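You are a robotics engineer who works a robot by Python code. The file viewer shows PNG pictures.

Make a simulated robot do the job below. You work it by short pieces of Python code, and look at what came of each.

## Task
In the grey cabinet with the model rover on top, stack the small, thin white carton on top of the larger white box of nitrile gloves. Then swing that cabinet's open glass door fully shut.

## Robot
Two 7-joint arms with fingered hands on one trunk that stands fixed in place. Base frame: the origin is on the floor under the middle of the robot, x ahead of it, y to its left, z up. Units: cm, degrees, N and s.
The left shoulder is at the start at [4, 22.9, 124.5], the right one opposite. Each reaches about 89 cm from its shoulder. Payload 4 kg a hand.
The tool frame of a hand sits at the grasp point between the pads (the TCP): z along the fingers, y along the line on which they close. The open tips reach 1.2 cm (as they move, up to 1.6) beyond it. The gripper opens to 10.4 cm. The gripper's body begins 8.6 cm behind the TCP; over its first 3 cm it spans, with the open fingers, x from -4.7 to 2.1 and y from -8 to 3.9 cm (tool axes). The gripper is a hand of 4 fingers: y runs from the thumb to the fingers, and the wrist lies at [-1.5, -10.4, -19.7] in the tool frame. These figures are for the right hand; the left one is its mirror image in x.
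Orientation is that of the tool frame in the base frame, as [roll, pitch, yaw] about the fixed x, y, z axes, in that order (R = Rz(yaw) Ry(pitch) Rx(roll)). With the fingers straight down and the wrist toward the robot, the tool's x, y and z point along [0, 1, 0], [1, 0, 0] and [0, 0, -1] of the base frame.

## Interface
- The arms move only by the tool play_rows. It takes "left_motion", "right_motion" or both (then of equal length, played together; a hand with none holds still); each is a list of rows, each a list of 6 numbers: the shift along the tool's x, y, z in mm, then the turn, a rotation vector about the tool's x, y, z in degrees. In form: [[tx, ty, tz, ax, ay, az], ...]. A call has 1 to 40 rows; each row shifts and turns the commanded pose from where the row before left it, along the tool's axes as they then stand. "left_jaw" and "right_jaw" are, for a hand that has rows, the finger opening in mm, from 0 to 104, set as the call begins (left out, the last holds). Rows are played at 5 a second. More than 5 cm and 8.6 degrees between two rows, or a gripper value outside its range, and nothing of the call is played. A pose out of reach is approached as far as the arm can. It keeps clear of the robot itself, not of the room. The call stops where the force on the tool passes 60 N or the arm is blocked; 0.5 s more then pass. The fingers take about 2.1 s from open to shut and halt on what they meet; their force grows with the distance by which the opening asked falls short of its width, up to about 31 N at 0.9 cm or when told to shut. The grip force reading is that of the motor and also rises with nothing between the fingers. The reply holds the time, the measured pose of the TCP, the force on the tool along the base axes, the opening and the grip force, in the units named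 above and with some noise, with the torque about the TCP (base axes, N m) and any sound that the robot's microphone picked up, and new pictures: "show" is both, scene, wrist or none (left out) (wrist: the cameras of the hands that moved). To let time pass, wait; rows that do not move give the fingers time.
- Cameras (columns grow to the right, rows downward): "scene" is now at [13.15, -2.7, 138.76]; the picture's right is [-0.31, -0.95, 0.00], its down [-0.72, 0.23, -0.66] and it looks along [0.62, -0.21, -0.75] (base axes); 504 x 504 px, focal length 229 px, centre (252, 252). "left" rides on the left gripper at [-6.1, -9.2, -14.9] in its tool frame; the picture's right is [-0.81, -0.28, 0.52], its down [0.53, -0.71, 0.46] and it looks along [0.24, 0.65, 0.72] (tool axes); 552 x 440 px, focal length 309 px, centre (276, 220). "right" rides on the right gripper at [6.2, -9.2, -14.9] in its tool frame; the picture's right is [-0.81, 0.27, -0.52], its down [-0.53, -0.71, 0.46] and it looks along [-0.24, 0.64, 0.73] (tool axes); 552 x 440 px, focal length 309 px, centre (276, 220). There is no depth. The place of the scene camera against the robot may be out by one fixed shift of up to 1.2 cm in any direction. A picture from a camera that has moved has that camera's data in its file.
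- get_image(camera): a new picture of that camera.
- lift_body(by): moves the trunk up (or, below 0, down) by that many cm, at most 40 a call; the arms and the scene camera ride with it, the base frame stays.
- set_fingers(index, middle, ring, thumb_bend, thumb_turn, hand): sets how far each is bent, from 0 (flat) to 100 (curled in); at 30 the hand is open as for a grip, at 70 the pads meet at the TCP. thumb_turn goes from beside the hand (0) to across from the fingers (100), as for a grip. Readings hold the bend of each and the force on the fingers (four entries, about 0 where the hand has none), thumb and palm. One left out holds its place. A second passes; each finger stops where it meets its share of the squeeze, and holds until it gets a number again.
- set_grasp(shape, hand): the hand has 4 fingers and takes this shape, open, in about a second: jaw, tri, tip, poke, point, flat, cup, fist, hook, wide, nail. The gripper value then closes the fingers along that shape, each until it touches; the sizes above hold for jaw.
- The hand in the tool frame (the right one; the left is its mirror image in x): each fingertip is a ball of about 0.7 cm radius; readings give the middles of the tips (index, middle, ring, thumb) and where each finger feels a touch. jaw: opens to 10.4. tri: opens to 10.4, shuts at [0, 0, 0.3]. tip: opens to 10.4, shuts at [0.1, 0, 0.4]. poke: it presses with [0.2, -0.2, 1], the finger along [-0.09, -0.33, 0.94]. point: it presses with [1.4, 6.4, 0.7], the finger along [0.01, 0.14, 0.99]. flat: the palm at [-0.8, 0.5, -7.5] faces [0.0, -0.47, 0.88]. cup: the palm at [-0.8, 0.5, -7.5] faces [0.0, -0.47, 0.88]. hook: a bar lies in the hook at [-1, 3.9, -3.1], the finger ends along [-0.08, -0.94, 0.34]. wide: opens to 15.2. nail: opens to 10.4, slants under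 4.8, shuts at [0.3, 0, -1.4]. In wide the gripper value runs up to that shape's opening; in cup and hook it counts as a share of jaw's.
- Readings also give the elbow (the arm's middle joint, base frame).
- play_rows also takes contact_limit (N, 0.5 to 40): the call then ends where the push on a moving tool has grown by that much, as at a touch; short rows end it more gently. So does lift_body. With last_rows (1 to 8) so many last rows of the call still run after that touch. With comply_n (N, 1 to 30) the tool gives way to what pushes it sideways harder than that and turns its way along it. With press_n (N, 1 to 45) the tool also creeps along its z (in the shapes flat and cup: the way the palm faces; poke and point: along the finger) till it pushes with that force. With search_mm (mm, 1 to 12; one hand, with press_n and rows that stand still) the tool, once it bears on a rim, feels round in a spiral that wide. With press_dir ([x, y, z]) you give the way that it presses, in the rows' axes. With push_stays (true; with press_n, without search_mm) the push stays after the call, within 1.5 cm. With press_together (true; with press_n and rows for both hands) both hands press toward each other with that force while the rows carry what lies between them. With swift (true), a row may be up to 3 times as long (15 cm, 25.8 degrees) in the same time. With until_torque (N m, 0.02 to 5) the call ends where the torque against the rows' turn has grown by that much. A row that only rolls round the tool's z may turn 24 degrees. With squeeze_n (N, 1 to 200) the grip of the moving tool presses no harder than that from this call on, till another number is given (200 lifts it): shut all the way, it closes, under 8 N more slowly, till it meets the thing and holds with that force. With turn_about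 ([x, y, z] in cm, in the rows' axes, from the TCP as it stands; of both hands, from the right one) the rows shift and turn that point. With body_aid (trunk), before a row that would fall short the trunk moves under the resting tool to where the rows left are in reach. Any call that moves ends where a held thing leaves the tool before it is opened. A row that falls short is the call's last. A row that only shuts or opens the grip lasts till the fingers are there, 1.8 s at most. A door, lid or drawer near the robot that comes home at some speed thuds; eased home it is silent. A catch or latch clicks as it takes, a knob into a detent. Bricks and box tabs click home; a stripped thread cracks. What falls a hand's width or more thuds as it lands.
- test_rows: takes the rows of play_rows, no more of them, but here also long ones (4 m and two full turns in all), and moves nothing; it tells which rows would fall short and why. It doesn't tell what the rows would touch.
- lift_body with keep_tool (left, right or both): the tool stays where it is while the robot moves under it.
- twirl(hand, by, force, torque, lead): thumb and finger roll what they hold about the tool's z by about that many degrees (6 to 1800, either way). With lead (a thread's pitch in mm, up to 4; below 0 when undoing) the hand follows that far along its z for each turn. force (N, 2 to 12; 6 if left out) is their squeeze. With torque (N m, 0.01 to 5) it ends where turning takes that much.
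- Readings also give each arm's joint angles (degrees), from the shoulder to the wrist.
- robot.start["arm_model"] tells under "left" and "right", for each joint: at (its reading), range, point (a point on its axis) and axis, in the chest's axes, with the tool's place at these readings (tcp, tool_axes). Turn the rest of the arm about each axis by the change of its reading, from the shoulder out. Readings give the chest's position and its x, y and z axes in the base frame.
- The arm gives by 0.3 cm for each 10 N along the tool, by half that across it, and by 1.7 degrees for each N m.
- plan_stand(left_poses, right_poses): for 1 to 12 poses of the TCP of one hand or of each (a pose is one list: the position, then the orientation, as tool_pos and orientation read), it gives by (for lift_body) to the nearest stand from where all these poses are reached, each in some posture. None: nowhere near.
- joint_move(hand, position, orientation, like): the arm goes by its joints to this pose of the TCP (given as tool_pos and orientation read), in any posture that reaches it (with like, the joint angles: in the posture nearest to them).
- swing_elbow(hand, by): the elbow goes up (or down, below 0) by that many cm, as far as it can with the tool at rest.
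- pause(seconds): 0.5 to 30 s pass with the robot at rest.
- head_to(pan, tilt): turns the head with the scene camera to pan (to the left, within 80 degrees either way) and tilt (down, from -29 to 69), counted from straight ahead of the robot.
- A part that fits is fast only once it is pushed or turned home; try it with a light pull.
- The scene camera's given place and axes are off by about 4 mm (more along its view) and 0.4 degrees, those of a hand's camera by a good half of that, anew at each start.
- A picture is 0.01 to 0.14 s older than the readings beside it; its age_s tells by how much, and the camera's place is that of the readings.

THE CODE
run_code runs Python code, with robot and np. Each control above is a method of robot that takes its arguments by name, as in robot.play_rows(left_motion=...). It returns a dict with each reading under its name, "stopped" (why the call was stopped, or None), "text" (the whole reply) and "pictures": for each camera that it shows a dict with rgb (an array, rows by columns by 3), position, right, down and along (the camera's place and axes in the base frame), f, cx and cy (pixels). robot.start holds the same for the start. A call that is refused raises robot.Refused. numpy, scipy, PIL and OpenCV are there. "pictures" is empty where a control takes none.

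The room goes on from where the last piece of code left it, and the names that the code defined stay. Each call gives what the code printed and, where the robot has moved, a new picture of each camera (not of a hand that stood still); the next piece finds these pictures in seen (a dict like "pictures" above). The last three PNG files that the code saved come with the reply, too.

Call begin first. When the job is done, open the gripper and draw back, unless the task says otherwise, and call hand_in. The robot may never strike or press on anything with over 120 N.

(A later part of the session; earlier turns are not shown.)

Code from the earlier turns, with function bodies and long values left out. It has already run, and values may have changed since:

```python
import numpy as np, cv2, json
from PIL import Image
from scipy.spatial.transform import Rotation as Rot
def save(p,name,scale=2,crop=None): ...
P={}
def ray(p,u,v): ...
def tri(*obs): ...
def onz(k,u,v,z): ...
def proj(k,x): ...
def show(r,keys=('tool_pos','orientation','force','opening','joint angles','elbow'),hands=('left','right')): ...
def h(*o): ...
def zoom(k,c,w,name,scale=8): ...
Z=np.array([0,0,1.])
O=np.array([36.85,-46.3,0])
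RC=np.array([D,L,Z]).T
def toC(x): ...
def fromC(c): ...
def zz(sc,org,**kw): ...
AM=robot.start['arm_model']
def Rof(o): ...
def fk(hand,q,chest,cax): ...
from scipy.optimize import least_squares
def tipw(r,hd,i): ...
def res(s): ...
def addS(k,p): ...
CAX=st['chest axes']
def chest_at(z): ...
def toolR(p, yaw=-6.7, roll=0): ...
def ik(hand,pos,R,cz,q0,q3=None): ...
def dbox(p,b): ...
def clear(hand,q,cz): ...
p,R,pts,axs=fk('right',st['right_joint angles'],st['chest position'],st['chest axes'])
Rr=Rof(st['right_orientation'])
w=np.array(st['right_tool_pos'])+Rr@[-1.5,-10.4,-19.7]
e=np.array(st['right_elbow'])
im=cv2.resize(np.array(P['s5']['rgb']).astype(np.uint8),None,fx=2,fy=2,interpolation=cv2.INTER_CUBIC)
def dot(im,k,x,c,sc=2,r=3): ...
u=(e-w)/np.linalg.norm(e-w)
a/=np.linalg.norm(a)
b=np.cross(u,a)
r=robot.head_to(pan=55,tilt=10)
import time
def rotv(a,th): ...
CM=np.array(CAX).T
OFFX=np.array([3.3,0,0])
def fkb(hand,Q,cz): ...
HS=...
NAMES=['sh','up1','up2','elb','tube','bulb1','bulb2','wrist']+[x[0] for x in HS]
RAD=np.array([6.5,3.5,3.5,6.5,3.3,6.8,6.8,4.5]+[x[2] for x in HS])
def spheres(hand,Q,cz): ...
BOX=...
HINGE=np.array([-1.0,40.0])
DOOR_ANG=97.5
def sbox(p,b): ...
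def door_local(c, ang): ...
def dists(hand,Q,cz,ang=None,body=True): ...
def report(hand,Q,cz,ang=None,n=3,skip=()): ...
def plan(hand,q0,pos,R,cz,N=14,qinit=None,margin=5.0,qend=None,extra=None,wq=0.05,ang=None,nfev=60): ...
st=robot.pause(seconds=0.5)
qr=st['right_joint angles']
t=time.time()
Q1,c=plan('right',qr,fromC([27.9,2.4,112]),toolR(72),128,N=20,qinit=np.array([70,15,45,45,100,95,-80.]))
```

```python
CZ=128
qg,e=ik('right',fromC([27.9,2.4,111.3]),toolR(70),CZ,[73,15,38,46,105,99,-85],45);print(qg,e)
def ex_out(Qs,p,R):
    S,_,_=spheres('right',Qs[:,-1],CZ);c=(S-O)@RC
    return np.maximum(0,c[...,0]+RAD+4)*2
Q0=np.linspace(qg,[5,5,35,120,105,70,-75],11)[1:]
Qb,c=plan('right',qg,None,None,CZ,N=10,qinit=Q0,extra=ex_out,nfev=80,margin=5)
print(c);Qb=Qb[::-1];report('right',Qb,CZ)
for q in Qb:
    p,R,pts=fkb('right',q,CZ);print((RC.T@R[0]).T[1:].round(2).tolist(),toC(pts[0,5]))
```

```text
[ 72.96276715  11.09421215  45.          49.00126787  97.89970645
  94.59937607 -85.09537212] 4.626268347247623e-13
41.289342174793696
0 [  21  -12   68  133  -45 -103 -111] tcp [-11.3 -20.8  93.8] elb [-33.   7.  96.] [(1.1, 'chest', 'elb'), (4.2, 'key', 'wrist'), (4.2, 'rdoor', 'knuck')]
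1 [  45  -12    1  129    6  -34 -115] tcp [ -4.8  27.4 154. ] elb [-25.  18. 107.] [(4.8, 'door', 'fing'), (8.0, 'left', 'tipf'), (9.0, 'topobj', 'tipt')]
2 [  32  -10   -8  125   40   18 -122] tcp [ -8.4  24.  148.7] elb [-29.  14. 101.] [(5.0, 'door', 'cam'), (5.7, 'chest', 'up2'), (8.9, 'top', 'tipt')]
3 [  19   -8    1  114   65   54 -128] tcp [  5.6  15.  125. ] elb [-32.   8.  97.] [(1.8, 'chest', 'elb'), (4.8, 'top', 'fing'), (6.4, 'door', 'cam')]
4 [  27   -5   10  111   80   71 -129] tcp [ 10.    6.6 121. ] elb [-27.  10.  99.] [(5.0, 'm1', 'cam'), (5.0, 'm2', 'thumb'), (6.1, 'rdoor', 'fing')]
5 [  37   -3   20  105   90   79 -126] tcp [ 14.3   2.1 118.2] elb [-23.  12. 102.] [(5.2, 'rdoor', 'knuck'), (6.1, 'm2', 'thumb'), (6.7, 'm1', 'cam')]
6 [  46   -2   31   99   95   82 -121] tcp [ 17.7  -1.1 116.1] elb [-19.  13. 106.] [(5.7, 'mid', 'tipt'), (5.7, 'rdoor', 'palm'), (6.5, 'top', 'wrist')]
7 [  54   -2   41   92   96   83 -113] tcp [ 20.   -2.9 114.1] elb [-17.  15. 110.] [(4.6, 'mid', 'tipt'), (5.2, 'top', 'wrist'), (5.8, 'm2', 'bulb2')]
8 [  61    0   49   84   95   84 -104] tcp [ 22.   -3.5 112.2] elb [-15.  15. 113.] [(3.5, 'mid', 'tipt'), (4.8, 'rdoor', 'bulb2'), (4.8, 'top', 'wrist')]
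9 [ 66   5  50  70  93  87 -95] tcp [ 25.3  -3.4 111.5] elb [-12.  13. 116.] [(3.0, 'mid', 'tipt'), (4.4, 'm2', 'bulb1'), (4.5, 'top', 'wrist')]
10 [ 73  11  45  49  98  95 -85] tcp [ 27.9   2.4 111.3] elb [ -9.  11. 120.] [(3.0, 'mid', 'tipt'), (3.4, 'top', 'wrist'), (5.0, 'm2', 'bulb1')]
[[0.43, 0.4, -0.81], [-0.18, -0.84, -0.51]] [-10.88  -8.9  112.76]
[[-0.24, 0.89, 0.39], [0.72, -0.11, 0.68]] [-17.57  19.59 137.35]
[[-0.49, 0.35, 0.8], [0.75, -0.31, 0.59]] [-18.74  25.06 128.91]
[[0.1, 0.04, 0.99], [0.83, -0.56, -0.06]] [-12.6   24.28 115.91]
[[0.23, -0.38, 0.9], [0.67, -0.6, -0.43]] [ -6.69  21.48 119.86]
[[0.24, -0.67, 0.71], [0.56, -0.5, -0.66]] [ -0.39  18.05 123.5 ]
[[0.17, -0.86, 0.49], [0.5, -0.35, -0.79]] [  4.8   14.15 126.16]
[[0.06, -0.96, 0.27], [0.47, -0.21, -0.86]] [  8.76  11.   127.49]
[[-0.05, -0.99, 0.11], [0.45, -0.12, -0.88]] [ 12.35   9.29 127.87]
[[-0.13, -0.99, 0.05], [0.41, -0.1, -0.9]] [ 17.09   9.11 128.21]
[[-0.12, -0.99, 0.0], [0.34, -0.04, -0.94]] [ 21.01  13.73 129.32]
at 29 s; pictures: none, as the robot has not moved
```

```python
print('red',[toC(onz('s0',u/2,v/2,66.4)) for u,v in [(110,622),(280,732),(370,610)]])
OTHER={'S':None}
_d0=dists
def dists(hand,Q,cz,ang=None,body=True):
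    out,p,R=_d0(hand,Q,cz,ang,body)
    if OTHER['S'] is not None and OTHER['hand']!=hand:
        S,_,_=spheres(hand,Q,cz);S=S-np.outer(np.ones(len(S))*cz,Z)[:,None]
        out['other']=(np.linalg.norm(S[:,:,None]-OTHER['S'][None,None],axis=-1)-RAD[None,None,:]).min(-1)-RAD
    return out,p,R
def set_other(hand,q): OTHER['hand']=hand;OTHER['S']=spheres(hand,q,0)[0][0]
def minclear(hand,Q,cz,ang=None,bm=2.5):
    out,_,_=dists(hand,Q,cz,ang)
    return np.min([v.min(1)+(bm if k in('chest','head') else 0) for k,v in out.items()],0)
def edge_ok(hand,a,b,cz,m,ang=None):
    n=int(np.abs(b-a).max()/2.5)+2
    return minclear(hand,np.linspace(a,b,n),cz,ang).min()>m
def rrt(hand,a,b,cz,m=3.5,ang=None,T=40,seed=0):
    rng=np.random.default_rng(seed);rg=np.array(AM[hand]['range']);lo,hi=rg[:,0]+8,rg[:,1]-8
    a=np.array(a,float);b=np.array(b,float);W=np.array([1,1,.8,.8,.4,.4,.3])
    if edge_ok(hand,a,b,cz,m,ang): return np.array([a,b])
    TA=([a],[-1]);TB=([b],[-1]);t0=time.time();sw=False
    l2=np.maximum(lo,np.minimum(a,b)-60);h2=np.minimum(hi,np.maximum(a,b)+60)
    def ext(Tr,x,step):
        i=int(np.argmin(np.linalg.norm((np.array(Tr[0])-x)*W,axis=1)));q=Tr[0][i];d=np.linalg.norm((x-q)*W)
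        y=x if d<step else q+(x-q)*step/d
        n=int(np.abs(y-q).max()/2.5)+2;Qs=np.linspace(q,y,n);ok=minclear(hand,Qs,cz,ang)>m
        j=n if ok.all() else int(np.argmin(ok))
        if j<3 and not ok.all(): return None,False
        Tr[0].append(Qs[j-1]);Tr[1].append(i);return Qs[j-1],ok.all() and d<step
    while time.time()-t0<T:
        y,_=ext(TA,rng.uniform(l2,h2),25)
        if y is not None:
            z,done=ext(TB,y,1e9)
            if done:
                def tr(Tr):
                    i=len(Tr[0])-1;o=[]
                    while i>=0:o.append(Tr[0][i]);i=Tr[1][i]
                    return o
                path=np.array(tr(TA)[::-1]+tr(TB)[1:]);path=path[::-1] if sw else path
                for it in range(150):
                    path=resample(path,30);i,j=sorted(rng.integers(0,len(path),2))
                    if j>i+1 and edge_ok(hand,path[i],path[j],cz,m,ang): path=np.vstack([path[:i+1],path[j:]])
                return path
        TA,TB=TB,TA;sw=not sw
def resample(path,N):
    s=np.r_[0,np.cumsum(np.linalg.norm(np.diff(path,axis=0),axis=1)+1e-9)]
    t=np.linspace(0,s[-1],N+1);return np.stack([np.interp(t,s,path[:,i]) for i in range(path.shape[1])],1)
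ql=st['left_joint angles'];set_other('right',qr)
for q in [[30,35,0,110,0,0,0],[40,35,-20,110,-60,30,-90],[60,45,-40,100,-70,60,-90]]:
    report('left',q,CZ);print(fkb('left',q,CZ)[0].round(0),fkb('left',q,CZ)[2][0,[3,5]].round(0))
```

```text
red [array([-44.61,  89.56,  66.4 ]), array([-44.77,  51.04,  66.4 ]), array([-23.02,  51.42,  66.4 ])]
0 [ 30  35   0 110   0   0   0] tcp [-37.5  76.3 139.3] elb [-73.  53. 105.] [(16.9, 'door', 'cam'), (20.0, 'chest', 'up2'), (29.7, 'crate', 'tipt')]
[[ 63.  34. 139.]] [[ 22.  43. 105.]
 [ 46.  38. 126.]]
0 [ 40  35 -20 110 -60  30 -90] tcp [-27.3  53.4 138.7] elb [-69.  56. 108.] [(6.1, 'door', 'tipt'), (14.4, 'crate', 'fing'), (20.6, 'chest', 'up2')]
[[ 55.  11. 139.]] [[ 26.  42. 108.]
 [ 48.  29. 127.]]
0 [ 60  45 -40 100 -70  60 -90] tcp [-24.7  52.  127.2] elb [-70.  60. 117.] [(4.4, 'door', 'tipt'), (10.8, 'crate', 'tipf'), (22.4, 'left', 'tipf')]
[[ 56.   8. 127.]] [[ 29.  46. 117.]
 [ 52.  30. 132.]]
at 29 s; pictures: none, as the robot has not moved
```

```python
qL=np.array([10,35,-5,115,-60,20,-90.])
for cz in [128,109.5,95]: report('left',qL,cz)
print(fkb('left',qL,CZ)[0].round(0),fkb('left',qL,CZ)[2][0,[3,5]].round(0))
report('left',ql,109.5)
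path=rrt('left',ql,qL,CZ,m=4.0)
QL=resample(path,12)
QL,c=plan('left',ql,None,None,CZ,N=12,qinit=QL[1:],qend=qL,margin=8)
report('left',QL,CZ)
print(fkb('left',QL,CZ)[0].round(0))
print(minclear('left',resample(QL,200),CZ).min())
```

```text
0 [ 10  35  -5 115 -60  20 -90] tcp [-33.9  62.1 124.6] elb [-79.  47. 101.] [(11.3, 'door', 'flange'), (18.3, 'chest', 'up2'), (19.1, 'crate', 'tipf')]
0 [ 10  35  -5 115 -60  20 -90] tcp [-33.9  62.1 106.1] elb [-79.  47.  82.] [(11.3, 'door', 'flange'), (18.3, 'chest', 'up2'), (19.1, 'crate', 'tipf')]
0 [ 10  35  -5 115 -60  20 -90] tcp [-33.9  62.1  91.6] elb [-79.  47.  68.] [(9.3, 'red', 'wrist'), (11.3, 'door', 'flange'), (18.3, 'chest', 'up2')]
[[ 56.  22. 125.]] [[ 14.  42. 101.]
 [ 42.  34. 113.]]
0 [140  16 -78  95 -77 104 -98] tcp [-30.   32.6 127.2] elb [-60.  47. 136.] [(2.1, 'door', 'fing'), (7.6, 'head', 'bulb2'), (12.7, 'other', 'cam')]
Traceback (most recent call last):
  File "code16", line 7, in <module>
    QL=resample(path,12)
  File "code15", line 47, in resample
    s=np.r_[0,np.cumsum(np.linalg.norm(np.diff(path,axis=0),axis=1)+1e-9)]
                                       ~~~~~~~^^^^^^^^^^^^^
ValueError: diff requires input that is at least one dimensional
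at 29 s; pictures: none, as the robot has not moved
```

```python
path=rrt('left',ql,qL,CZ,m=1.9)
QL=resample(path,14)
QL,c=plan('left',ql,None,None,CZ,N=14,qinit=QL[1:],qend=qL,margin=7)
report('left',QL,CZ)
print(fkb('left',QL,CZ)[0].round(0))
print(minclear('left',resample(QL,200),CZ)[::8].round(1))
```

```text
0 [140  16 -78  95 -77 104 -98] tcp [-30.   32.6 145.7] elb [-60.  47. 154.] [(2.1, 'door', 'fing'), (7.6, 'head', 'bulb2'), (12.7, 'other', 'cam')]
1 [ 143   16  -63  100  -77   93 -102] tcp [-33.1  21.3 152.7] elb [-62.  46. 156.] [(4.1, 'head', 'bulb2'), (10.4, 'door', 'bulb1'), (14.9, 'other', 'cam')]
2 [ 139   17  -52  102  -76   82 -105] tcp [-36.   15.6 157. ] elb [-62.  48. 155.] [(2.6, 'head', 'thumb'), (10.7, 'other', 'tipf'), (11.4, 'door', 'bulb1')]
3 [ 131   19  -42  104  -76   71 -109] tcp [-39.1  14.  161.9] elb [-61.  51. 152.] [(2.4, 'head', 'tipt'), (9.8, 'other', 'tipf'), (10.6, 'door', 'bulb1')]
4 [ 123   22  -33  105  -76   61 -111] tcp [-42.5  15.6 167.1] elb [-60.  54. 148.] [(4.4, 'head', 'tipt'), (10.3, 'door', 'bulb1'), (14.8, 'other', 'tipf')]
5 [ 114   24  -24  106  -75   51 -113] tcp [-46.1  20.1 171.8] elb [-60.  57. 144.] [(8.3, 'head', 'tipt'), (10.8, 'door', 'bulb2'), (21.5, 'chest', 'up2')]
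6 [ 105   27  -15  107  -75   43 -114] tcp [-49.8  26.6 175.3] elb [-60.  59. 139.] [(9.3, 'door', 'palm'), (13.3, 'head', 'tipt'), (22.2, 'chest', 'up2')]
7 [  95   30   -8  108  -74   35 -114] tcp [-52.8  34.2 176.7] elb [-61.  60. 134.] [(7.8, 'door', 'knuck'), (18.5, 'head', 'tipt'), (22.9, 'chest', 'up2')]
8 [  85   32   -2  109  -72   29 -113] tcp [-53.3  42.2 175.6] elb [-62.  61. 128.] [(7.7, 'door', 'fing'), (23.3, 'head', 'tipt'), (23.6, 'chest', 'up2')]
9 [  73   33    0  110  -71   25 -111] tcp [-50.   49.3 171.4] elb [-64.  61. 122.] [(7.5, 'door', 'tipf'), (23.5, 'chest', 'up2'), (26.9, 'head', 'tipt')]
10 [  60   34    0  111  -69   23 -108] tcp [-44.9  54.9 164.6] elb [-65.  60. 116.] [(7.7, 'door', 'tipt'), (22.8, 'chest', 'up2'), (29.2, 'head', 'up1')]
11 [  48   34   -1  112  -67   22 -105] tcp [-40.2  59.1 155.9] elb [-68.  58. 111.] [(8.9, 'door', 'tipt'), (21.6, 'chest', 'up2'), (30.6, 'head', 'up1')]
12 [  35   34   -3  113  -65   21 -100] tcp [-36.5  61.7 146. ] elb [-71.  55. 106.] [(11.5, 'door', 'tipt'), (20.3, 'chest', 'up2'), (26.8, 'crate', 'fing')]
13 [ 22  35  -4 114 -62  20 -95] tcp [-34.4  62.7 135.4] elb [-74.  51. 103.] [(13.2, 'door', 'flange'), (19.0, 'chest', 'up2'), (20.0, 'crate', 'fing')]
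14 [ 10  35  -5 115 -60  20 -90] tcp [-33.9  62.1 124.6] elb [-79.  47. 101.] [(11.3, 'door', 'flange'), (18.3, 'chest', 'up2'), (19.1, 'crate', 'tipf')]
[[ 38.  -2. 146.]
 [ 28.  -8. 153.]
 [ 22. -10. 157.]
 [ 19.  -9. 162.]
 [ 17.  -5. 167.]
 [ 18.   0. 172.]
 [ 20.   8. 175.]
 [ 23.  15. 177.]
 [ 28.  21. 176.]
 [ 36.  24. 171.]
 [ 43.  24. 165.]
 [ 50.  24. 156.]
 [ 54.  23. 146.]
 [ 56.  23. 135.]
 [ 56.  22. 125.]]
[ 2.1  6.3  7.   6.8  5.5  5.1  4.9  5.4  6.4  8.1 10.2 10.5  9.3  7.8
  7.5  7.3  7.   7.5  8.   7.7  8.7 10.3 11.9 13.  12.6 11.3]
at 29 s; pictures: none, as the robot has not moved
```

```python
DATA=[]
def rec(r):
    global st
    st=r
    DATA.append({k:r[k] for k in r if k not in('pictures','text')});return r
rec(st);rec(robot.start)
st=rec(robot.pause(seconds=0.5))
def eul(R): return Rot.from_matrix(R).as_euler('xyz',degrees=True)
def jmove(hand,q,tol=12):
    cz=st['chest position'][2]
    p,R,_=fkb(hand,q,cz)
    r=rec(robot.joint_move(hand=hand,position=[float(v) for v in p[0]],orientation=[float(v) for v in eul(R[0])],like=[float(v) for v in q]))
    qa=np.array(r[hand+'_joint angles']);dq=qa-q
    pm=fkb(hand,qa,r['chest position'][2])[0][0]
    print('t',r['time_s'],'stop',r['stopped'],'dq',dq.round(0),'tcp',toC(r[hand+'_tool_pos']).round(1),'model err',(pm-r[hand+'_tool_pos']).round(1),'F',r[hand+'_force'],'chest',r['chest position'],'clr',minclear(hand,qa,r['chest position'][2]).round(1))
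    return r['stopped'] is None and np.abs(dq).max()<tol
def ex_head(Qs,p,R):
    S,_,_=spheres('left',Qs.reshape(-1,7),0)
    return np.maximum(0,6-(np.linalg.norm(S-[5,0,21],axis=-1)-13-RAD)[:,3:]).reshape(len(Qs),-1)
QL,c=plan('left',ql,None,None,CZ,N=14,qinit=QL[1:],qend=qL,margin=6.5,extra=ex_head)
report('left',QL,109.5)
robot.head_to(pan=20,tilt=10)
for i in [1,2,4]:
    if not jmove('left',QL[i]): break
```

```text
0 [140  16 -78  95 -77 104 -98] tcp [-30.   32.6 127.2] elb [-60.  47. 136.] [(2.1, 'door', 'fing'), (7.6, 'head', 'bulb2'), (12.7, 'other', 'cam')]
1 [143  18 -64  98 -77  95 -99] tcp [-33.1  24.4 135.3] elb [-63.  47. 137.] [(6.0, 'head', 'bulb2'), (9.6, 'door', 'bulb1'), (15.8, 'other', 'cam')]
2 [ 138   21  -54   99  -77   87 -100] tcp [-35.2  21.2 140.1] elb [-63.  49. 135.] [(6.0, 'head', 'tipt'), (10.6, 'door', 'bulb1'), (16.1, 'other', 'tipf')]
3 [ 132   24  -44  100  -76   78 -100] tcp [-37.6  20.4 144.3] elb [-63.  52. 133.] [(6.0, 'head', 'tipt'), (10.6, 'door', 'bulb2'), (15.4, 'other', 'tipf')]
4 [ 124   27  -35  102  -75   70 -101] tcp [-40.7  21.3 148.2] elb [-63.  55. 129.] [(7.1, 'head', 'tipt'), (10.8, 'door', 'flange'), (18.0, 'other', 'tipf')]
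5 [ 116   29  -26  104  -73   62 -101] tcp [-44.5  23.9 151.8] elb [-63.  57. 125.] [(9.0, 'door', 'palm'), (9.5, 'head', 'tipt'), (22.3, 'chest', 'up2')]
6 [ 108   32  -18  106  -72   55 -101] tcp [-48.6  27.9 154.6] elb [-63.  59. 121.] [(7.5, 'door', 'knuck'), (12.9, 'head', 'tipt'), (22.9, 'chest', 'up2')]
7 [  99   34  -10  107  -70   47 -101] tcp [-52.3  33.  156.3] elb [-64.  61. 117.] [(7.0, 'door', 'fing'), (16.9, 'head', 'tipt'), (23.6, 'chest', 'up2')]
8 [  90   36   -3  108  -69   41 -100] tcp [-54.2  39.1 156.2] elb [-65.  62. 112.] [(7.2, 'door', 'fing'), (21.0, 'head', 'tipt'), (24.1, 'chest', 'up2')]
9 [ 78  37   0 109 -67  36 -99] tcp [-52.2  45.8 153.6] elb [-66.  62. 107.] [(6.5, 'door', 'fing'), (24.3, 'chest', 'up2'), (24.8, 'head', 'tipt')]
10 [ 65  37   0 110 -66  32 -98] tcp [-47.1  52.  147.8] elb [-67.  61. 101.] [(7.1, 'door', 'tipf'), (23.8, 'chest', 'up2'), (28.1, 'head', 'tipt')]
11 [ 51  37  -1 112 -64  29 -96] tcp [-41.7  57.1 139.4] elb [-68.  59.  95.] [(8.3, 'door', 'tipt'), (22.7, 'chest', 'up2'), (27.8, 'red', 'elb')]
12 [ 38  36  -2 113 -63  26 -94] tcp [-37.3  60.6 129.2] elb [-71.  56.  89.] [(10.8, 'door', 'tipt'), (21.1, 'chest', 'up2'), (21.6, 'crate', 'fing')]
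13 [ 24  36  -3 114 -62  23 -92] tcp [-34.7  62.3 117.9] elb [-75.  52.  85.] [(13.1, 'door', 'tipt'), (19.4, 'crate', 'fing'), (19.5, 'chest', 'up2')]
14 [ 10  35  -5 115 -60  20 -90] tcp [-33.9  62.1 106.1] elb [-79.  47.  82.] [(11.3, 'door', 'flange'), (18.3, 'chest', 'up2'), (19.1, 'crate', 'tipf')]
t 33.0 stop None dq [ 1.  0. -1. -0.  1. -1. -0.] tcp [-33.2  24.3 135.2] model err [-0.1 -0.1  0.4] F [-0.3, 0.1, 0.4] chest [1.37, 0.03, 109.46] clr [8.4]
t 34.8 stop None dq [ 2.  1. -2. -0.  1. -1. -1.] tcp [-35.2  21.3 140.1] model err [-0.2 -0.1  0.4] F [0.5, 0.7, -0.3] chest [1.4, 0.15, 109.53] clr [8.5]
t 36.4 stop None dq [ 20.  14. -30.  -1.  23. -20. -12.] tcp [-40.7  21.4 148.2] model err [-0.4  0.   0.4] F [0.2, 1.0, -0.9] chest [1.35, -0.08, 109.34] clr [9.7]
at 36 s; pictures: scene, left
```

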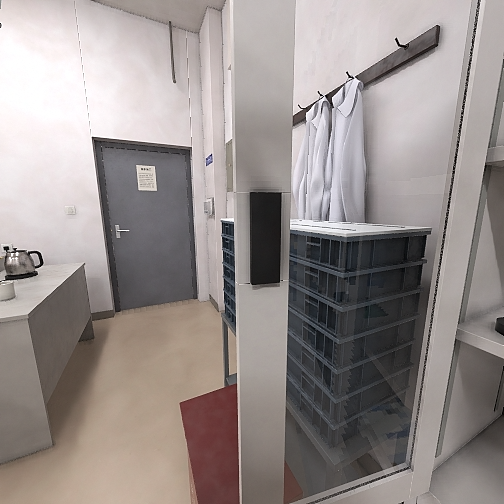

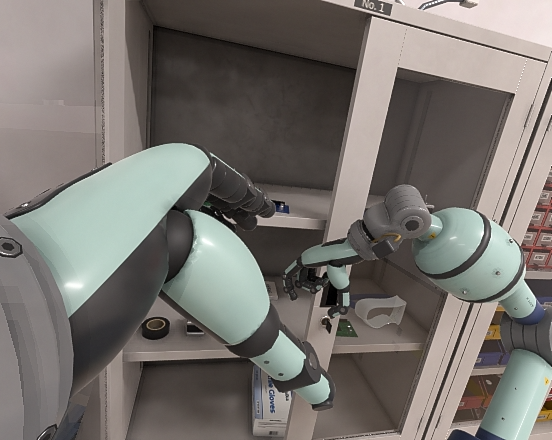

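```python
print(st['text'][:600])
print('elbow want',fkb('left',QL[4],109.4)[2][0,3],'model now',fkb('left',st['left_joint angles'],109.4)[2][0,3],'read',st['left_elbow'])
dz=fkb('left',QL[4],109.4)[2][0,3,2]-fkb('left',st['left_joint angles'],109.4)[2][0,3,2]
r=rec(robot.swing_elbow(hand='left',by=float(dz)));show(r,hands=['left']);print(np.array(r['left_joint angles'])-QL[4])
```

```text
time_s: 36.4
left_tool_pos: [22.71, -2.54, 148.16]
left_orientation: [140.3, 43.7, 25.1]
left_force: [0.2, 1.0, -0.9]
left_wrist_torque: [0.02, 0.02, 0.03]
left_opening: 10.38
left_gripper_force: 0.0
left_shape: jaw
left_bend: [30.0, 30.0, 30.0, 30.0, 97.0]
left_finger forces: [0.1, 0.1, 0.0, 0.1, 0.0, 0.1]
left_fingertips: [[-0.59, 5.79, 0.3], [1.03, 5.88, 0.44], [2.78, 5.97, -0.04], [-0.02, -5.87, 0.14]]
left_joint angles: [144.0, 40.2, -65.1, 101.3, -51.6, 49.8, -113.0]
left_elbow: [19.3, 42.9, 132.82]
right_tool_pos: [31.23, -32.63, 128.75]
right_orientation: [-179.9, 0.1, 90.1]
right_forc
elbow want [ 30.47174208  36.80061087 129.10123787] model now [ 21.12956108  43.02463567 132.91665729] read [19.3, 42.9, 132.82]
stopped: None t 37.7 chest [1.4, -0.09, 109.39]
left {'tool_pos': [22.67, -2.46, 148.2], 'orientation': [140.4, 43.7, 25.3], 'force': [0.6, 0.6, 0.1], 'opening': 10.38, 'joint angles': [126.5, 28.8, -38.4, 101.4, -72.4, 67.4, -101.9], 'elbow': [27.65, 37.97, 129.71]}
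[ 2.61675043  2.12182127 -3.37948285 -0.54524435  2.54265929 -2.66196373
 -1.1093138 ]
at 38 s; pictures: scene
```

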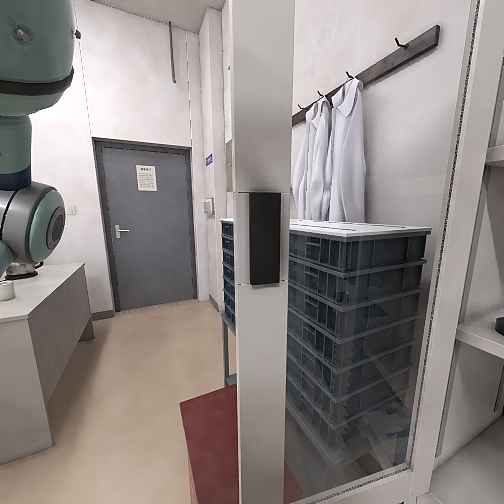

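```python
from scipy.spatial.transform import Slerp
def cur(hand): return np.array(st[hand+'_tool_pos'],float),Rof(st[hand+'_orientation'])
def mkrows(p0,R0,poses,step=2.0,astep=5.0):
    rows=[]
    for p1,R1 in poses:
        p1=np.array(p1,float);rv=Rot.from_matrix(R0.T@R1).as_rotvec()
        n=max(1,int(np.ceil(max(np.linalg.norm(p1-p0)/step,np.degrees(np.linalg.norm(rv))/astep))))
        dp=(p1-p0)/n;dR=Rot.from_rotvec(rv/n).as_matrix();R=R0
        for i in range(n):
            rows.append([float(v) for v in np.r_[R.T@dp*10,np.degrees(rv/n)]]);R=R@dR
        p0,R0=p1,R1
    return rows
def status(hand,r=None,ang=None):
    r=r or st;qa=np.array(r[hand+'_joint angles']);cz=r['chest position'][2]
    out,p,R=dists(hand,qa,cz,ang)
    l=sorted([(round(float(v[0].min()),1),k,NAMES[int(v[0].argmin())]) for k,v in out.items()])[:3]
    print('t',r['time_s'],'stop',r['stopped'],'q',qa.round(0),'tcp',toC(r[hand+'_tool_pos']),'elb',toC(fkb(hand,qa,cz)[2][0,3]).round(1),'err',(p[0]-r[hand+'_tool_pos']).round(1),'F',r[hand+'_force'],'cz',cz,l)
    for line in r['text'].split('\n'):
        if any(w in line.lower() for w in('sound','heard','short','click','thud')): print('   !!',line)
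def go(hand,poses,step=2.0,astep=5.0,ang=None,**kw):
    rows=mkrows(*cur(hand),poses,step,astep)
    for i in range(0,len(rows),40):
        r=rec(robot.play_rows(**{hand+'_motion':rows[i:i+40]},**kw));status(hand,ang=ang)
        if r['stopped']: break
    return r
def poseq(hand,q):
    p,R,_=fkb(hand,q,st['chest position'][2]);return p[0],R[0]
for i in [5,6,7,8]:
    r=go('left',[poseq('left',QL[i])]);print('    dq',(np.array(r['left_joint angles'])-QL[i]).round(0))
    if r['stopped'] or minclear('left',r['left_joint angles'],109.4)[0]<4: break
```

```text
t 39.0 stop None q [ 119.   32.  -30.  103.  -70.   58. -103.] tcp [-44.43  23.89 151.7 ] elb [-64.8  57.3 126.2] err [-0.4  0.1  0.3] F [0.4, 0.5, 0.6] cz 109.39 [(9.3, 'door', 'palm'), (9.5, 'head', 'tipt'), (22.8, 'chest', 'up2')]
    dq [ 3.  3. -4. -1.  4. -4. -2.]
t 40.2 stop None q [ 110.   36.  -22.  106.  -68.   50. -103.] tcp [-48.71  27.87 154.55] elb [-65.7  59.4 122. ] err [-0.4 -0.   0.3] F [0.1, -0.2, 0.1] cz 109.39 [(8.0, 'door', 'knuck'), (12.9, 'head', 'tipt'), (23.6, 'chest', 'up2')]
    dq [ 2.  4. -5. -0.  4. -5. -2.]
t 41.6 stop None q [ 101.   38.  -14.  107.  -65.   43. -104.] tcp [-52.36  32.9  156.27] elb [-66.4  60.9 117.7] err [-0.4  0.1  0.3] F [0.3, -0.4, 0.2] cz 109.39 [(7.5, 'door', 'fing'), (17.0, 'head', 'tipt'), (24.2, 'chest', 'up2')]
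    dq [ 2.  4. -4. -0.  5. -4. -3.]
t 43.6 stop None q [  91.   40.   -7.  108.  -63.   37. -104.] tcp [-53.91  39.12 155.88] elb [-67.   61.8 112.8] err [-0.5  0.1  0.4] F [-0.3, 0.0, 0.1] cz 109.39 [(7.3, 'door', 'fing'), (21.0, 'head', 'tipt'), (24.7, 'chest', 'up2')]
    dq [ 1.  4. -4. -0.  5. -4. -4.]
at 44 s; pictures: scene, left
```

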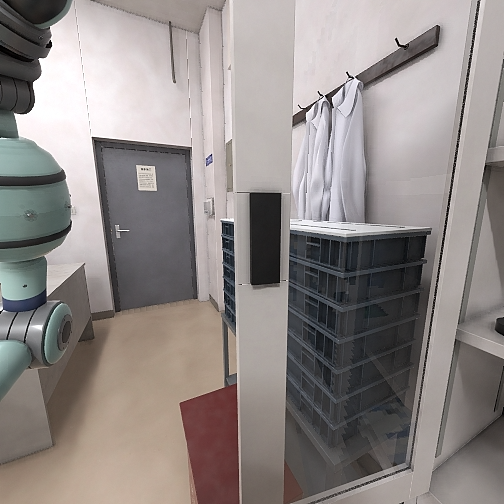

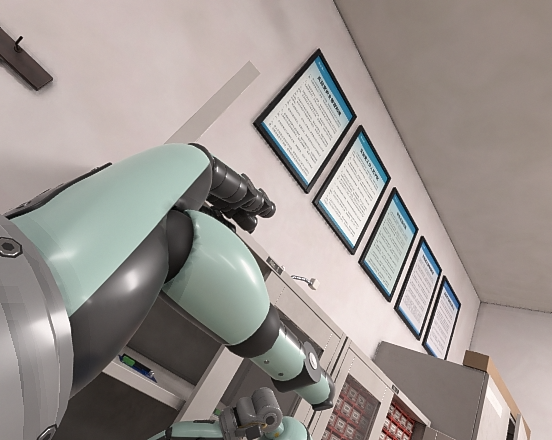

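```python
for i in range(9,15):
    r=go('left',[poseq('left',QL[i])]);print('    dq',(np.array(r['left_joint angles'])-QL[i]).round(0))
    if r['stopped'] or minclear('left',r['left_joint angles'],109.4)[0]<4: break
set_other('left',st['left_joint angles'])
qr=np.array(st['right_joint angles'])
qm=Qb[4]
best=[]
for seed in range(3):
    t=time.time();path=rrt('right',qr,qm,CZ,m=3.5,seed=seed,T=25)
    if path is None: print('none');continue
    Lp=np.linalg.norm(np.diff(path,axis=0),axis=1).sum();print(seed,Lp,time.time()-t);best.append((Lp,path))
if best: report('right',resample(min(best,key=lambda x:x[0])[1],16),CZ)
```

```text
t 44.8 stop None q [  79.   41.   -3.  109.  -62.   32. -102.] tcp [-52.24  45.83 153.43] elb [-67.5  62.  107.3] err [-0.4  0.1  0.3] F [0.1, 0.3, -0.3] cz 109.39 [(6.7, 'door', 'fing'), (24.8, 'head', 'tipt'), (24.9, 'chest', 'up2')]
    dq [ 1.  3. -3. -0.  5. -3. -3.]
t 46.3 stop None q [  67.   40.   -2.  110.  -62.   30. -101.] tcp [-47.05  51.99 147.92] elb [-67.7  61.2 101.7] err [-0.4 -0.   0.5] F [-0.9, 0.0, -0.5] cz 109.39 [(6.9, 'door', 'tipf'), (24.3, 'chest', 'up2'), (28.1, 'head', 'tipt')]
    dq [ 2.  2. -3. -1.  4. -2. -3.]
t 48.1 stop None q [ 52.  40.  -3. 112. -60.  26. -99.] tcp [-41.79  57.14 139.24] elb [-69.6  59.3  95.5] err [-0.2  0.   0.6] F [0.7, -0.5, 0.3] cz 109.32 [(8.3, 'door', 'tipt'), (23.3, 'chest', 'up2'), (28.6, 'crate', 'fing')]
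    dq [ 1.  3. -2. -0.  5. -3. -3.]
t 50.3 stop None q [ 39.  38.  -4. 112. -59.  24. -97.] tcp [-37.37  60.53 129.31] elb [-71.5  56.3  90.1] err [-0.1  0.   0.6] F [-0.9, -0.7, -0.7] cz 109.32 [(10.7, 'door', 'tipt'), (21.7, 'chest', 'up2'), (21.7, 'crate', 'fing')]
    dq [ 1.  2. -2. -0.  4. -2. -3.]
t 52.1 stop None q [ 25.  36.  -4. 113. -58.  22. -95.] tcp [-34.48  62.54 117.4 ] elb [-74.5  52.3  85.4] err [0.  0.1 0.7] F [0.0, 0.8, -0.5] cz 109.32 [(13.4, 'door', 'tipt'), (19.2, 'crate', 'fing'), (19.9, 'chest', 'up2')]
    dq [ 1.  1. -1. -1.  3. -0. -3.]
t 53.8 stop None q [ 11.  37.  -6. 115. -58.  19. -92.] tcp [-34.06  62.09 106.1 ] elb [-79.   47.9  82.6] err [0.1 0.  0.8] F [-0.3, -0.5, 0.0] cz 109.32 [(11.5, 'door', 'palm'), (18.9, 'chest', 'up2'), (19.2, 'crate', 'tipf')]
    dq [ 1.  2. -1.  0.  2. -1. -1.]
0 486.9286296690383 10.944787740707397
1 495.0798950060285 15.180714130401611
2 446.7395607908464 5.295565605163574
0 [  26  130   26  108  -50   86 -149] tcp [-13.6   6.  147.8] elb [-26. -29. 150.] [(9.4, 'rdoor', 'knuck'), (12.1, 'topobj', 'fing'), (13.8, 'top', 'tipf')]
1 [  23  119   35  109  -30   78 -140] tcp [-22.8   9.8 150.7] elb [-21. -29. 146.] [(12.3, 'rdoor', 'bulb2'), (16.4, 'head', 'tipt'), (16.6, 'roof', 'wrist')]
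2 [  20  107   44  110   -9   70 -130] tcp [-30.6   6.4 157.3] elb [-18. -30. 140.] [(9.8, 'rdoor', 'bulb2'), (11.8, 'head', 'tipt'), (13.5, 'top', 'elb')]
3 [  18   95   52  111   11   63 -121] tcp [-33.8  -3.1 164.4] elb [-15. -29. 134.] [(7.4, 'rdoor', 'bulb2'), (11.1, 'top', 'elb'), (12.1, 'topobj', 'bulb1')]
4 [  15   82   62  113   30   58 -111] tcp [-31.6 -16.4 167.2] elb [-13. -28. 126.] [(5.2, 'rdoor', 'bulb2'), (8.5, 'top', 'bulb1'), (9.7, 'topobj', 'bulb2')]
5 [  11   66   71  116   48   56 -102] tcp [-26.4 -29.9 162.8] elb [-14. -26. 117.] [(3.8, 'rdoor', 'bulb2'), (6.8, 'top', 'bulb2'), (8.4, 'topobj', 'bulb2')]
6 [   9   43   79  120   50   65 -102] tcp [-24.7 -38.2 146.7] elb [-18. -20. 105.] [(2.8, 'rdoor', 'cam'), (6.0, 'top', 'cam'), (7.3, 'topobj', 'cam')]
7 [  10   24   81  123   41   69 -118] tcp [-25.4 -36.9 134.7] elb [-23. -13.  98.] [(3.8, 'rdoor', 'cam'), (10.9, 'top', 'cam'), (11.1, 'mid', 'bulb2')]
8 [   6   13   75  124   20   67 -128] tcp [-21.6 -28.1 133.9] elb [-28.  -9.  95.] [(3.6, 'rdoor', 'wrist'), (10.1, 'mid', 'wrist'), (11.0, 'chest', 'elb')]
9 [  -1    7   66  124   -4   69 -130] tcp [-16.7 -15.7 132.7] elb [-33.  -9.  94.] [(3.7, 'rdoor', 'wrist'), (7.1, 'chest', 'elb'), (7.7, 'mid', 'wrist')]
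10 [  -9    4   53  124  -26   76 -128] tcp [-15.4  -2.5 126.8] elb [-38. -11.  94.] [(3.7, 'key', 'palm'), (4.0, 'rdoor', 'cam'), (5.2, 'chest', 'elb')]
11 [ -15    5   30  122  -33   80 -128] tcp [-19.    8.1 120.8] elb [-40. -13.  94.] [(2.2, 'key', 'cam'), (3.6, 'rdoor', 'cam'), (5.0, 'chest', 'elb')]
12 [ -10    7   12  118  -16   74 -131] tcp [-18.   10.7 122.9] elb [-38. -11.  94.] [(5.1, 'chest', 'elb'), (5.4, 'rdoor', 'cam'), (5.9, 'mid', 'cam')]
13 [   0    7    1  114    7   73 -127] tcp [-12.7  10.2 125.9] elb [-34.  -6.  94.] [(4.3, 'mid', 'cam'), (4.4, 'chest', 'elb'), (10.5, 'm1', 'cam')]
14 [  10    5   -6  112   31   73 -123] tcp [ -5.7  11.2 126.9] elb [-30.  -1.  95.] [(4.6, 'chest', 'elb'), (4.7, 'mid', 'cam'), (8.1, 'm1', 'cam')]
15 [  19    0    2  111   55   72 -126] tcp [  3.2   6.6 125. ] elb [-29.   4.  96.] [(4.5, 'm1', 'cam'), (5.0, 'chest', 'elb'), (5.4, 'top', 'fing')]
16 [  27   -5   10  111   80   71 -129] tcp [ 10.    6.6 121. ] elb [-27.  10.  99.] [(5.0, 'm1', 'cam'), (5.0, 'm2', 'thumb'), (6.1, 'rdoor', 'fing')]
at 54 s; pictures: scene, left
```

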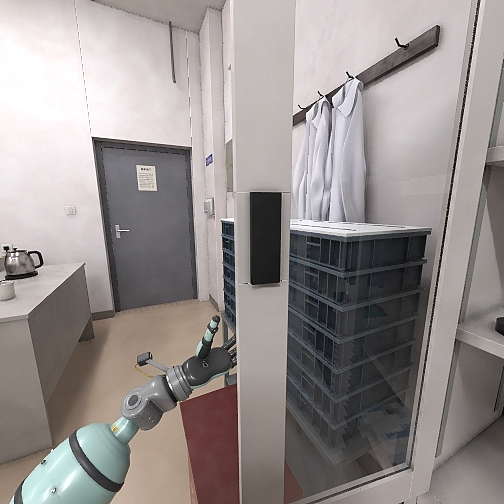

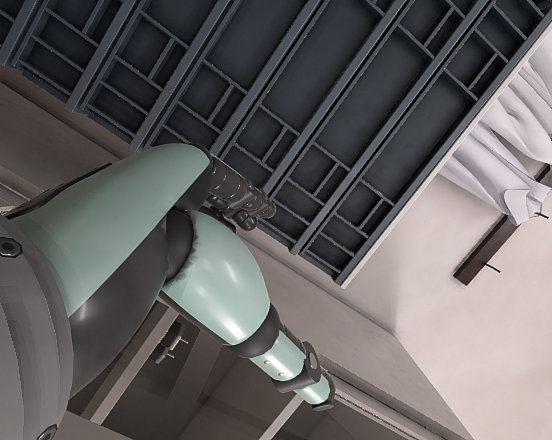

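```python
res_=[]
for Lp,path in best:
    full=np.vstack([path,Qb[5:]])
    Qi=resample(full,30)
    Qo,c=plan('right',qr,fromC([27.9,2.4,111.3]),toolR(70),CZ,N=30,qinit=Qi[1:],margin=6.5,nfev=40,wq=0.06)
    mc=minclear('right',resample(Qo,300),CZ);print(c,mc.min(),np.linalg.norm(np.diff(Qo,axis=0),axis=1).sum());res_.append((c,Qo))
QR=min(res_,key=lambda x:x[0])[1]
report('right',QR,CZ)
```

```text
41.41451118647047 2.997808866873163 465.47940952501295
41.01961063182199 2.9976925632129423 461.668809716309
40.65380579330003 2.9971737744574 454.61896080693356
0 [  26  130   26  108  -50   86 -149] tcp [-13.6   6.  147.8] elb [-26. -29. 150.] [(9.4, 'rdoor', 'knuck'), (12.1, 'topobj', 'fing'), (13.8, 'top', 'tipf')]
1 [  22  122   33  111  -39   81 -144] tcp [-19.2   9.5 147.6] elb [-22. -29. 147.] [(12.9, 'rdoor', 'bulb2'), (16.9, 'topobj', 'fing'), (17.2, 'roof', 'wrist')]
2 [  19  113   39  114  -28   75 -139] tcp [-24.9  10.3 149.2] elb [-19. -29. 143.] [(11.1, 'rdoor', 'bulb2'), (14.6, 'head', 'tipt'), (15.3, 'top', 'elb')]
3 [  16  105   46  116  -17   70 -135] tcp [-29.6   8.6 151.8] elb [-16. -29. 139.] [(9.4, 'rdoor', 'elb'), (11.1, 'head', 'tipt'), (12.4, 'top', 'elb')]
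4 [  12   96   53  119   -7   65 -130] tcp [-32.6   4.8 154.7] elb [-14. -29. 134.] [(7.5, 'rdoor', 'elb'), (10.0, 'head', 'tipf'), (10.7, 'top', 'elb')]
5 [   9   87   59  123    2   60 -127] tcp [-33.9  -0.  156.9] elb [-13. -29. 129.] [(6.5, 'rdoor', 'elb'), (10.0, 'head', 'tipf'), (10.4, 'top', 'bulb1')]
6 [   6   77   65  126    9   56 -124] tcp [-33.6  -5.3 157.8] elb [-13. -28. 123.] [(6.5, 'rdoor', 'elb'), (9.6, 'top', 'bulb1'), (11.1, 'topobj', 'bulb1')]
7 [   4   67   69  129   14   53 -122] tcp [-32.3 -10.3 157.1] elb [-14. -27. 117.] [(6.5, 'rdoor', 'bulb2'), (9.5, 'top', 'bulb2'), (11.2, 'topobj', 'bulb2')]
8 [   1   56   72  131   17   52 -121] tcp [-30.  -14.6 155.2] elb [-17. -26. 111.] [(6.6, 'rdoor', 'bulb2'), (10.5, 'top', 'bulb2'), (12.1, 'topobj', 'wrist')]
9 [  -1   45   75  132   18   53 -122] tcp [-27.4 -17.9 152.1] elb [-20. -24. 106.] [(6.8, 'rdoor', 'wrist'), (9.8, 'top', 'wrist'), (11.7, 'topobj', 'wrist')]
10 [  -4   35   76  132   16   55 -124] tcp [-25.1 -19.8 148. ] elb [-24. -22. 101.] [(6.5, 'rdoor', 'wrist'), (10.2, 'top', 'cable'), (12.0, 'topobj', 'cam')]
11 [  -8   25   75  132   13   58 -127] tcp [-23.1 -19.6 143.5] elb [-29. -20.  98.] [(6.6, 'rdoor', 'wrist'), (11.6, 'top', 'cam'), (14.2, 'topobj', 'cam')]
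12 [ -11   17   70  132    8   62 -132] tcp [-21.  -17.6 138.9] elb [-33. -18.  96.] [(6.6, 'rdoor', 'wrist'), (12.8, 'chest', 'up2'), (13.3, 'key', 'wrist')]
13 [ -14   10   63  130    3   66 -136] tcp [-19.1 -14.7 134.2] elb [-37. -16.  95.] [(6.6, 'rdoor', 'wrist'), (9.0, 'chest', 'elb'), (10.4, 'key', 'flange')]
14 [ -16    5   55  128   -1   71 -141] tcp [-18.2 -11.1 129.9] elb [-40. -14.  95.] [(5.9, 'chest', 'elb'), (6.6, 'rdoor', 'cam'), (7.7, 'key', 'palm')]
15 [ -18    2   45  127   -3   75 -144] tcp [-18.7  -7.4 126.6] elb [-42. -13.  95.] [(3.7, 'chest', 'elb'), (6.6, 'rdoor', 'cam'), (6.9, 'key', 'flange')]
16 [ -18    1   34  127   -2   78 -146] tcp [-19.9  -4.3 124.7] elb [-43. -13.  95.] [(2.5, 'chest', 'elb'), (6.7, 'rdoor', 'cam'), (7.3, 'key', 'cam')]
17 [ -18    1   22  127    2   81 -146] tcp [-20.8  -2.3 124.1] elb [-43. -12.  94.] [(2.0, 'chest', 'elb'), (6.8, 'key', 'cam'), (6.9, 'rdoor', 'cam')]
18 [ -13    1   13  127    8   81 -143] tcp [-19.8  -1.3 124.5] elb [-41. -10.  94.] [(2.0, 'chest', 'elb'), (6.5, 'rdoor', 'cam'), (7.1, 'key', 'cam')]
19 [  -5    2    7  125   18   81 -140] tcp [-16.2  -0.5 125.5] elb [-37.  -6.  94.] [(2.2, 'chest', 'elb'), (7.4, 'mid', 'cam'), (7.8, 'rdoor', 'cam')]
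20 [   4    2    3  122   28   79 -136] tcp [-11.4   0.8 126.5] elb [-34.  -2.  94.] [(2.1, 'chest', 'elb'), (6.6, 'mid', 'cam'), (7.8, 'key', 'tipt')]
21 [  12   -1    1  119   40   77 -132] tcp [ -5.7   3.1 126.1] elb [-32.   2.  95.] [(2.1, 'chest', 'elb'), (4.5, 'rdoor', 'tipt'), (5.0, 'key', 'tipt')]
22 [  19   -6    2  114   52   75 -129] tcp [  0.    6.4 124.1] elb [-31.   7.  97.] [(2.4, 'chest', 'elb'), (5.2, 'rdoor', 'tipf'), (7.0, 'm1', 'cam')]
23 [  26  -10    6  110   64   74 -125] tcp [  5.1   9.  122.4] elb [-30.  11.  99.] [(4.4, 'chest', 'up2'), (6.5, 'm1', 'cam'), (6.8, 'top', 'fing')]
24 [  35  -11   13  106   72   73 -122] tcp [  9.8   7.8 123. ] elb [-27.  14. 102.] [(5.7, 'm2', 'tipt'), (6.3, 'rdoor', 'fing'), (6.3, 'top', 'fing')]
25 [  43  -10   24  101   77   71 -118] tcp [ 14.9   4.1 122.4] elb [-24.  16. 105.] [(6.3, 'rdoor', 'knuck'), (6.5, 'top', 'knuck'), (6.9, 'm2', 'thumb')]
26 [  50  -10   36   97   80   70 -114] tcp [ 17.9   0.7 119.5] elb [-22.  17. 108.] [(6.7, 'rdoor', 'palm'), (6.7, 'top', 'wrist'), (6.9, 'm1', 'bulb2')]
27 [  56  -11   46   95   80   69 -109] tcp [ 18.8  -1.7 116.7] elb [-21.  19. 111.] [(6.4, 'm1', 'bulb2'), (6.4, 'mid', 'tipt'), (6.5, 'rdoor', 'palm')]
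28 [  61  -11   53   93   77   71 -104] tcp [ 18.6  -3.3 114.5] elb [-20.  20. 113.] [(4.8, 'mid', 'tipt'), (6.4, 'm1', 'bulb2'), (6.4, 'rdoor', 'palm')]
29 [ 66  -9  57  85  75  77 -97] tcp [ 19.2  -2.6 112.8] elb [-18.  19. 115.] [(3.5, 'mid', 'tipt'), (5.7, 'm1', 'bulb2'), (5.7, 'm2', 'bulb2')]
30 [ 77   8  57  49  85  89 -85] tcp [ 27.9   2.4 111.3] elb [-10.  13. 122.] [(3.0, 'mid', 'tipt'), (3.4, 'top', 'wrist'), (5.8, 'm2', 'bulb1')]
at 54 s; pictures: none, as the robot has not moved
```

```python
def jacq(hand,q,cz):
    Q=np.vstack([q,q+np.eye(7)*0.01]);p,R,pts=fkb(hand,Q,cz)
    J=np.vstack([((p[1:]-p[0])/0.01).T,(Rot.from_matrix(R[1:]@R[0].T).as_rotvec(degrees=True)/0.01).T])
    return J,p[0],R[0],pts
def track(hand,q,p1,R1,cz,n=None,W=np.ones(7)):
    q=np.array(q,float);_,p0,R0,_=jacq(hand,q,cz);rv=Rot.from_matrix(R1@R0.T).as_rotvec()
    n=n or int(max(np.linalg.norm(p1-p0)/1.0,np.degrees(np.linalg.norm(rv))/3))+2;out=[q.copy()]
    for i in range(1,n+1):
        pt=p0+(p1-p0)*i/n;Rt=Rot.from_rotvec(rv*i/n).as_matrix()@R0
        for k in range(2):
            J,p,R,_=jacq(hand,q,cz);e=np.r_[pt-p,Rot.from_matrix(Rt@R.T).as_rotvec(degrees=True)]
            q+=W*(np.linalg.pinv(J*W)@e)
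        out.append(q.copy())
    return np.array(out)
ds=[d for d in DATA if d['time_s']>37]
for a,b in zip(ds[:-1],ds[1:]):
    qa,qb=np.array(a['left_joint angles']),np.array(b['left_joint angles'])
    p,R,_=fkb('left',qb,0);T=track('left',qa,p[0],R[0],0);print((T[-1]-qb).round(1))
print('plan self-motion')
q=QR[0]
for i in range(1,len(QR)):
    p,R,pts=fkb('right',QR[i],CZ);T=track('right',QR[i-1],p[0],R[0],CZ)
    T2=track('right',q,p[0],R[0],CZ);q=T2[-1]
    print(i,(fkb('right',T[-1],CZ)[2][0,3]-pts[0,3]).round(1),minclear('right',T,CZ).min().round(1),'| uncorrected',(fkb('right',q,CZ)[2][0,3]-pts[0,3]).round(1),minclear('right',T2,CZ).min().round(1))
```

```text
[-0.1 -0.1  0.1  0.  -0.1  0.1  0. ]
[ 0.  0. -0.  0.  0. -0. -0.]
[ 0.   0.  -0.  -0.   0.1 -0.  -0. ]
[-0. -0.  0.  0. -0.  0.  0.]
[-0. -0.  0.  0. -0.  0.  0.]
[ 0.   0.1 -0.1 -0.   0.1 -0.1 -0.1]
[-0.  -0.7  0.6  0.  -1.2  0.6  0.8]
[ 0.   0.2 -0.1 -0.   0.3 -0.1 -0.2]
[ 0.   0.2 -0.2 -0.   0.4 -0.2 -0.3]
[ 0.   0.1 -0.1 -0.   0.3 -0.1 -0.3]
plan self-motion
1 [-0.8  0.5  0.5] 9.4 | uncorrected [-0.8  0.5  0.5] 9.4
2 [-0.9  0.3  0.5] 11.4 | uncorrected [-1.6  0.7  0.9] 11.7
3 [-0.7  0.2  0.4] 9.7 | uncorrected [-2.   0.5  1.1] 10.1
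4 [-0.3  0.   0.2] 7.7 | uncorrected [-1.4  0.1  0.7] 8.5
5 [ 0.2  0.  -0.1] 6.3 | uncorrected [ 1.2  0.1 -0.5] 5.7
6 [ 0.6  0.1 -0.2] 6.1 | uncorrected [ 4.5  0.8 -1.3] 3.7
7 [ 0.6  0.1 -0.2] 6.4 | uncorrected [ 6.8  1.5 -1.2] 3.5
8 [ 0.5  0.1 -0.1] 6.5 | uncorrected [ 8.2  2.  -0.9] 3.7
9 [ 0.4  0.1 -0.1] 6.6 | uncorrected [ 9.2  2.2 -0.5] 5.1
10 [ 0.3  0.1 -0.1] 6.5 | uncorrected [10.   2.2 -0.4] 5.5
11 [ 0.3  0.1 -0.1] 6.5 | uncorrected [10.8  2.5 -0.5] 6.5
12 [ 0.4  0.2 -0.1] 6.6 | uncorrected [11.5  3.3 -0.9] 6.6
13 [ 0.6  0.3 -0.2] 6.6 | uncorrected [12.1  4.8 -1.1] 6.6
14 [ 0.8  0.6 -0.3] 6.6 | uncorrected [12.7  6.7 -0.9] 2.0
15 [ 0.9  0.9 -0.3] 5.3 | uncorrected [13.   9.4 -0.3] -2.8
16 [ 0.8  1.3 -0.3] 3.7 | uncorrected [12.8 12.6  0.8] -6.9
17 [ 0.6  1.5 -0.2] 3.0 | uncorrected [11.9 16.1  2.6] -8.1
18 [ 0.3  1.2 -0.1] 3.3 | uncorrected [10.  18.8  4.6] -8.1
19 [ 0.1  0.8 -0. ] 3.8 | uncorrected [ 7.6 19.9  6.1] -7.2
20 [ 0.   0.7 -0. ] 4.0 | uncorrected [ 5.3 20.1  7.1] -4.7
21 [0.  0.3 0. ] 4.3 | uncorrected [ 3.5 19.4  8.2] -1.6
22 [ 0.  -0.1 -0. ] 4.2 | uncorrected [ 2.3 17.8  9.5] 0.9
23 [-0.  -0.3 -0.1] 4.9 | uncorrected [ 1.8 16.  10.6] 2.8
24 [-0.1 -0.7 -0.2] 5.7 | uncorrected [ 2. 14. 11.] 5.3
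25 [-0.3 -1.4 -0.6] 5.7 | uncorrected [ 2.8 11.2 10.7] 5.7
26 [-0.5 -1.6 -1. ] 6.3 | uncorrected [ 2.9  8.2 10.2] 6.3
27 [-0.6 -1.5 -1.3] 6.3 | uncorrected [2.5 5.6 9.2] 6.4
28 [-0.5 -1.  -1.2] 4.8 | uncorrected [2.  3.9 7.8] 4.8
29 [-0.2 -0.3 -0.5] 3.5 | uncorrected [1.5 2.9 6.6] 3.5
30 [0.3 0.6 1.1] 3.0 | uncorrected [0.8 1.8 4.7] 1.9
at 54 s; pictures: none, as the robot has not moved
```

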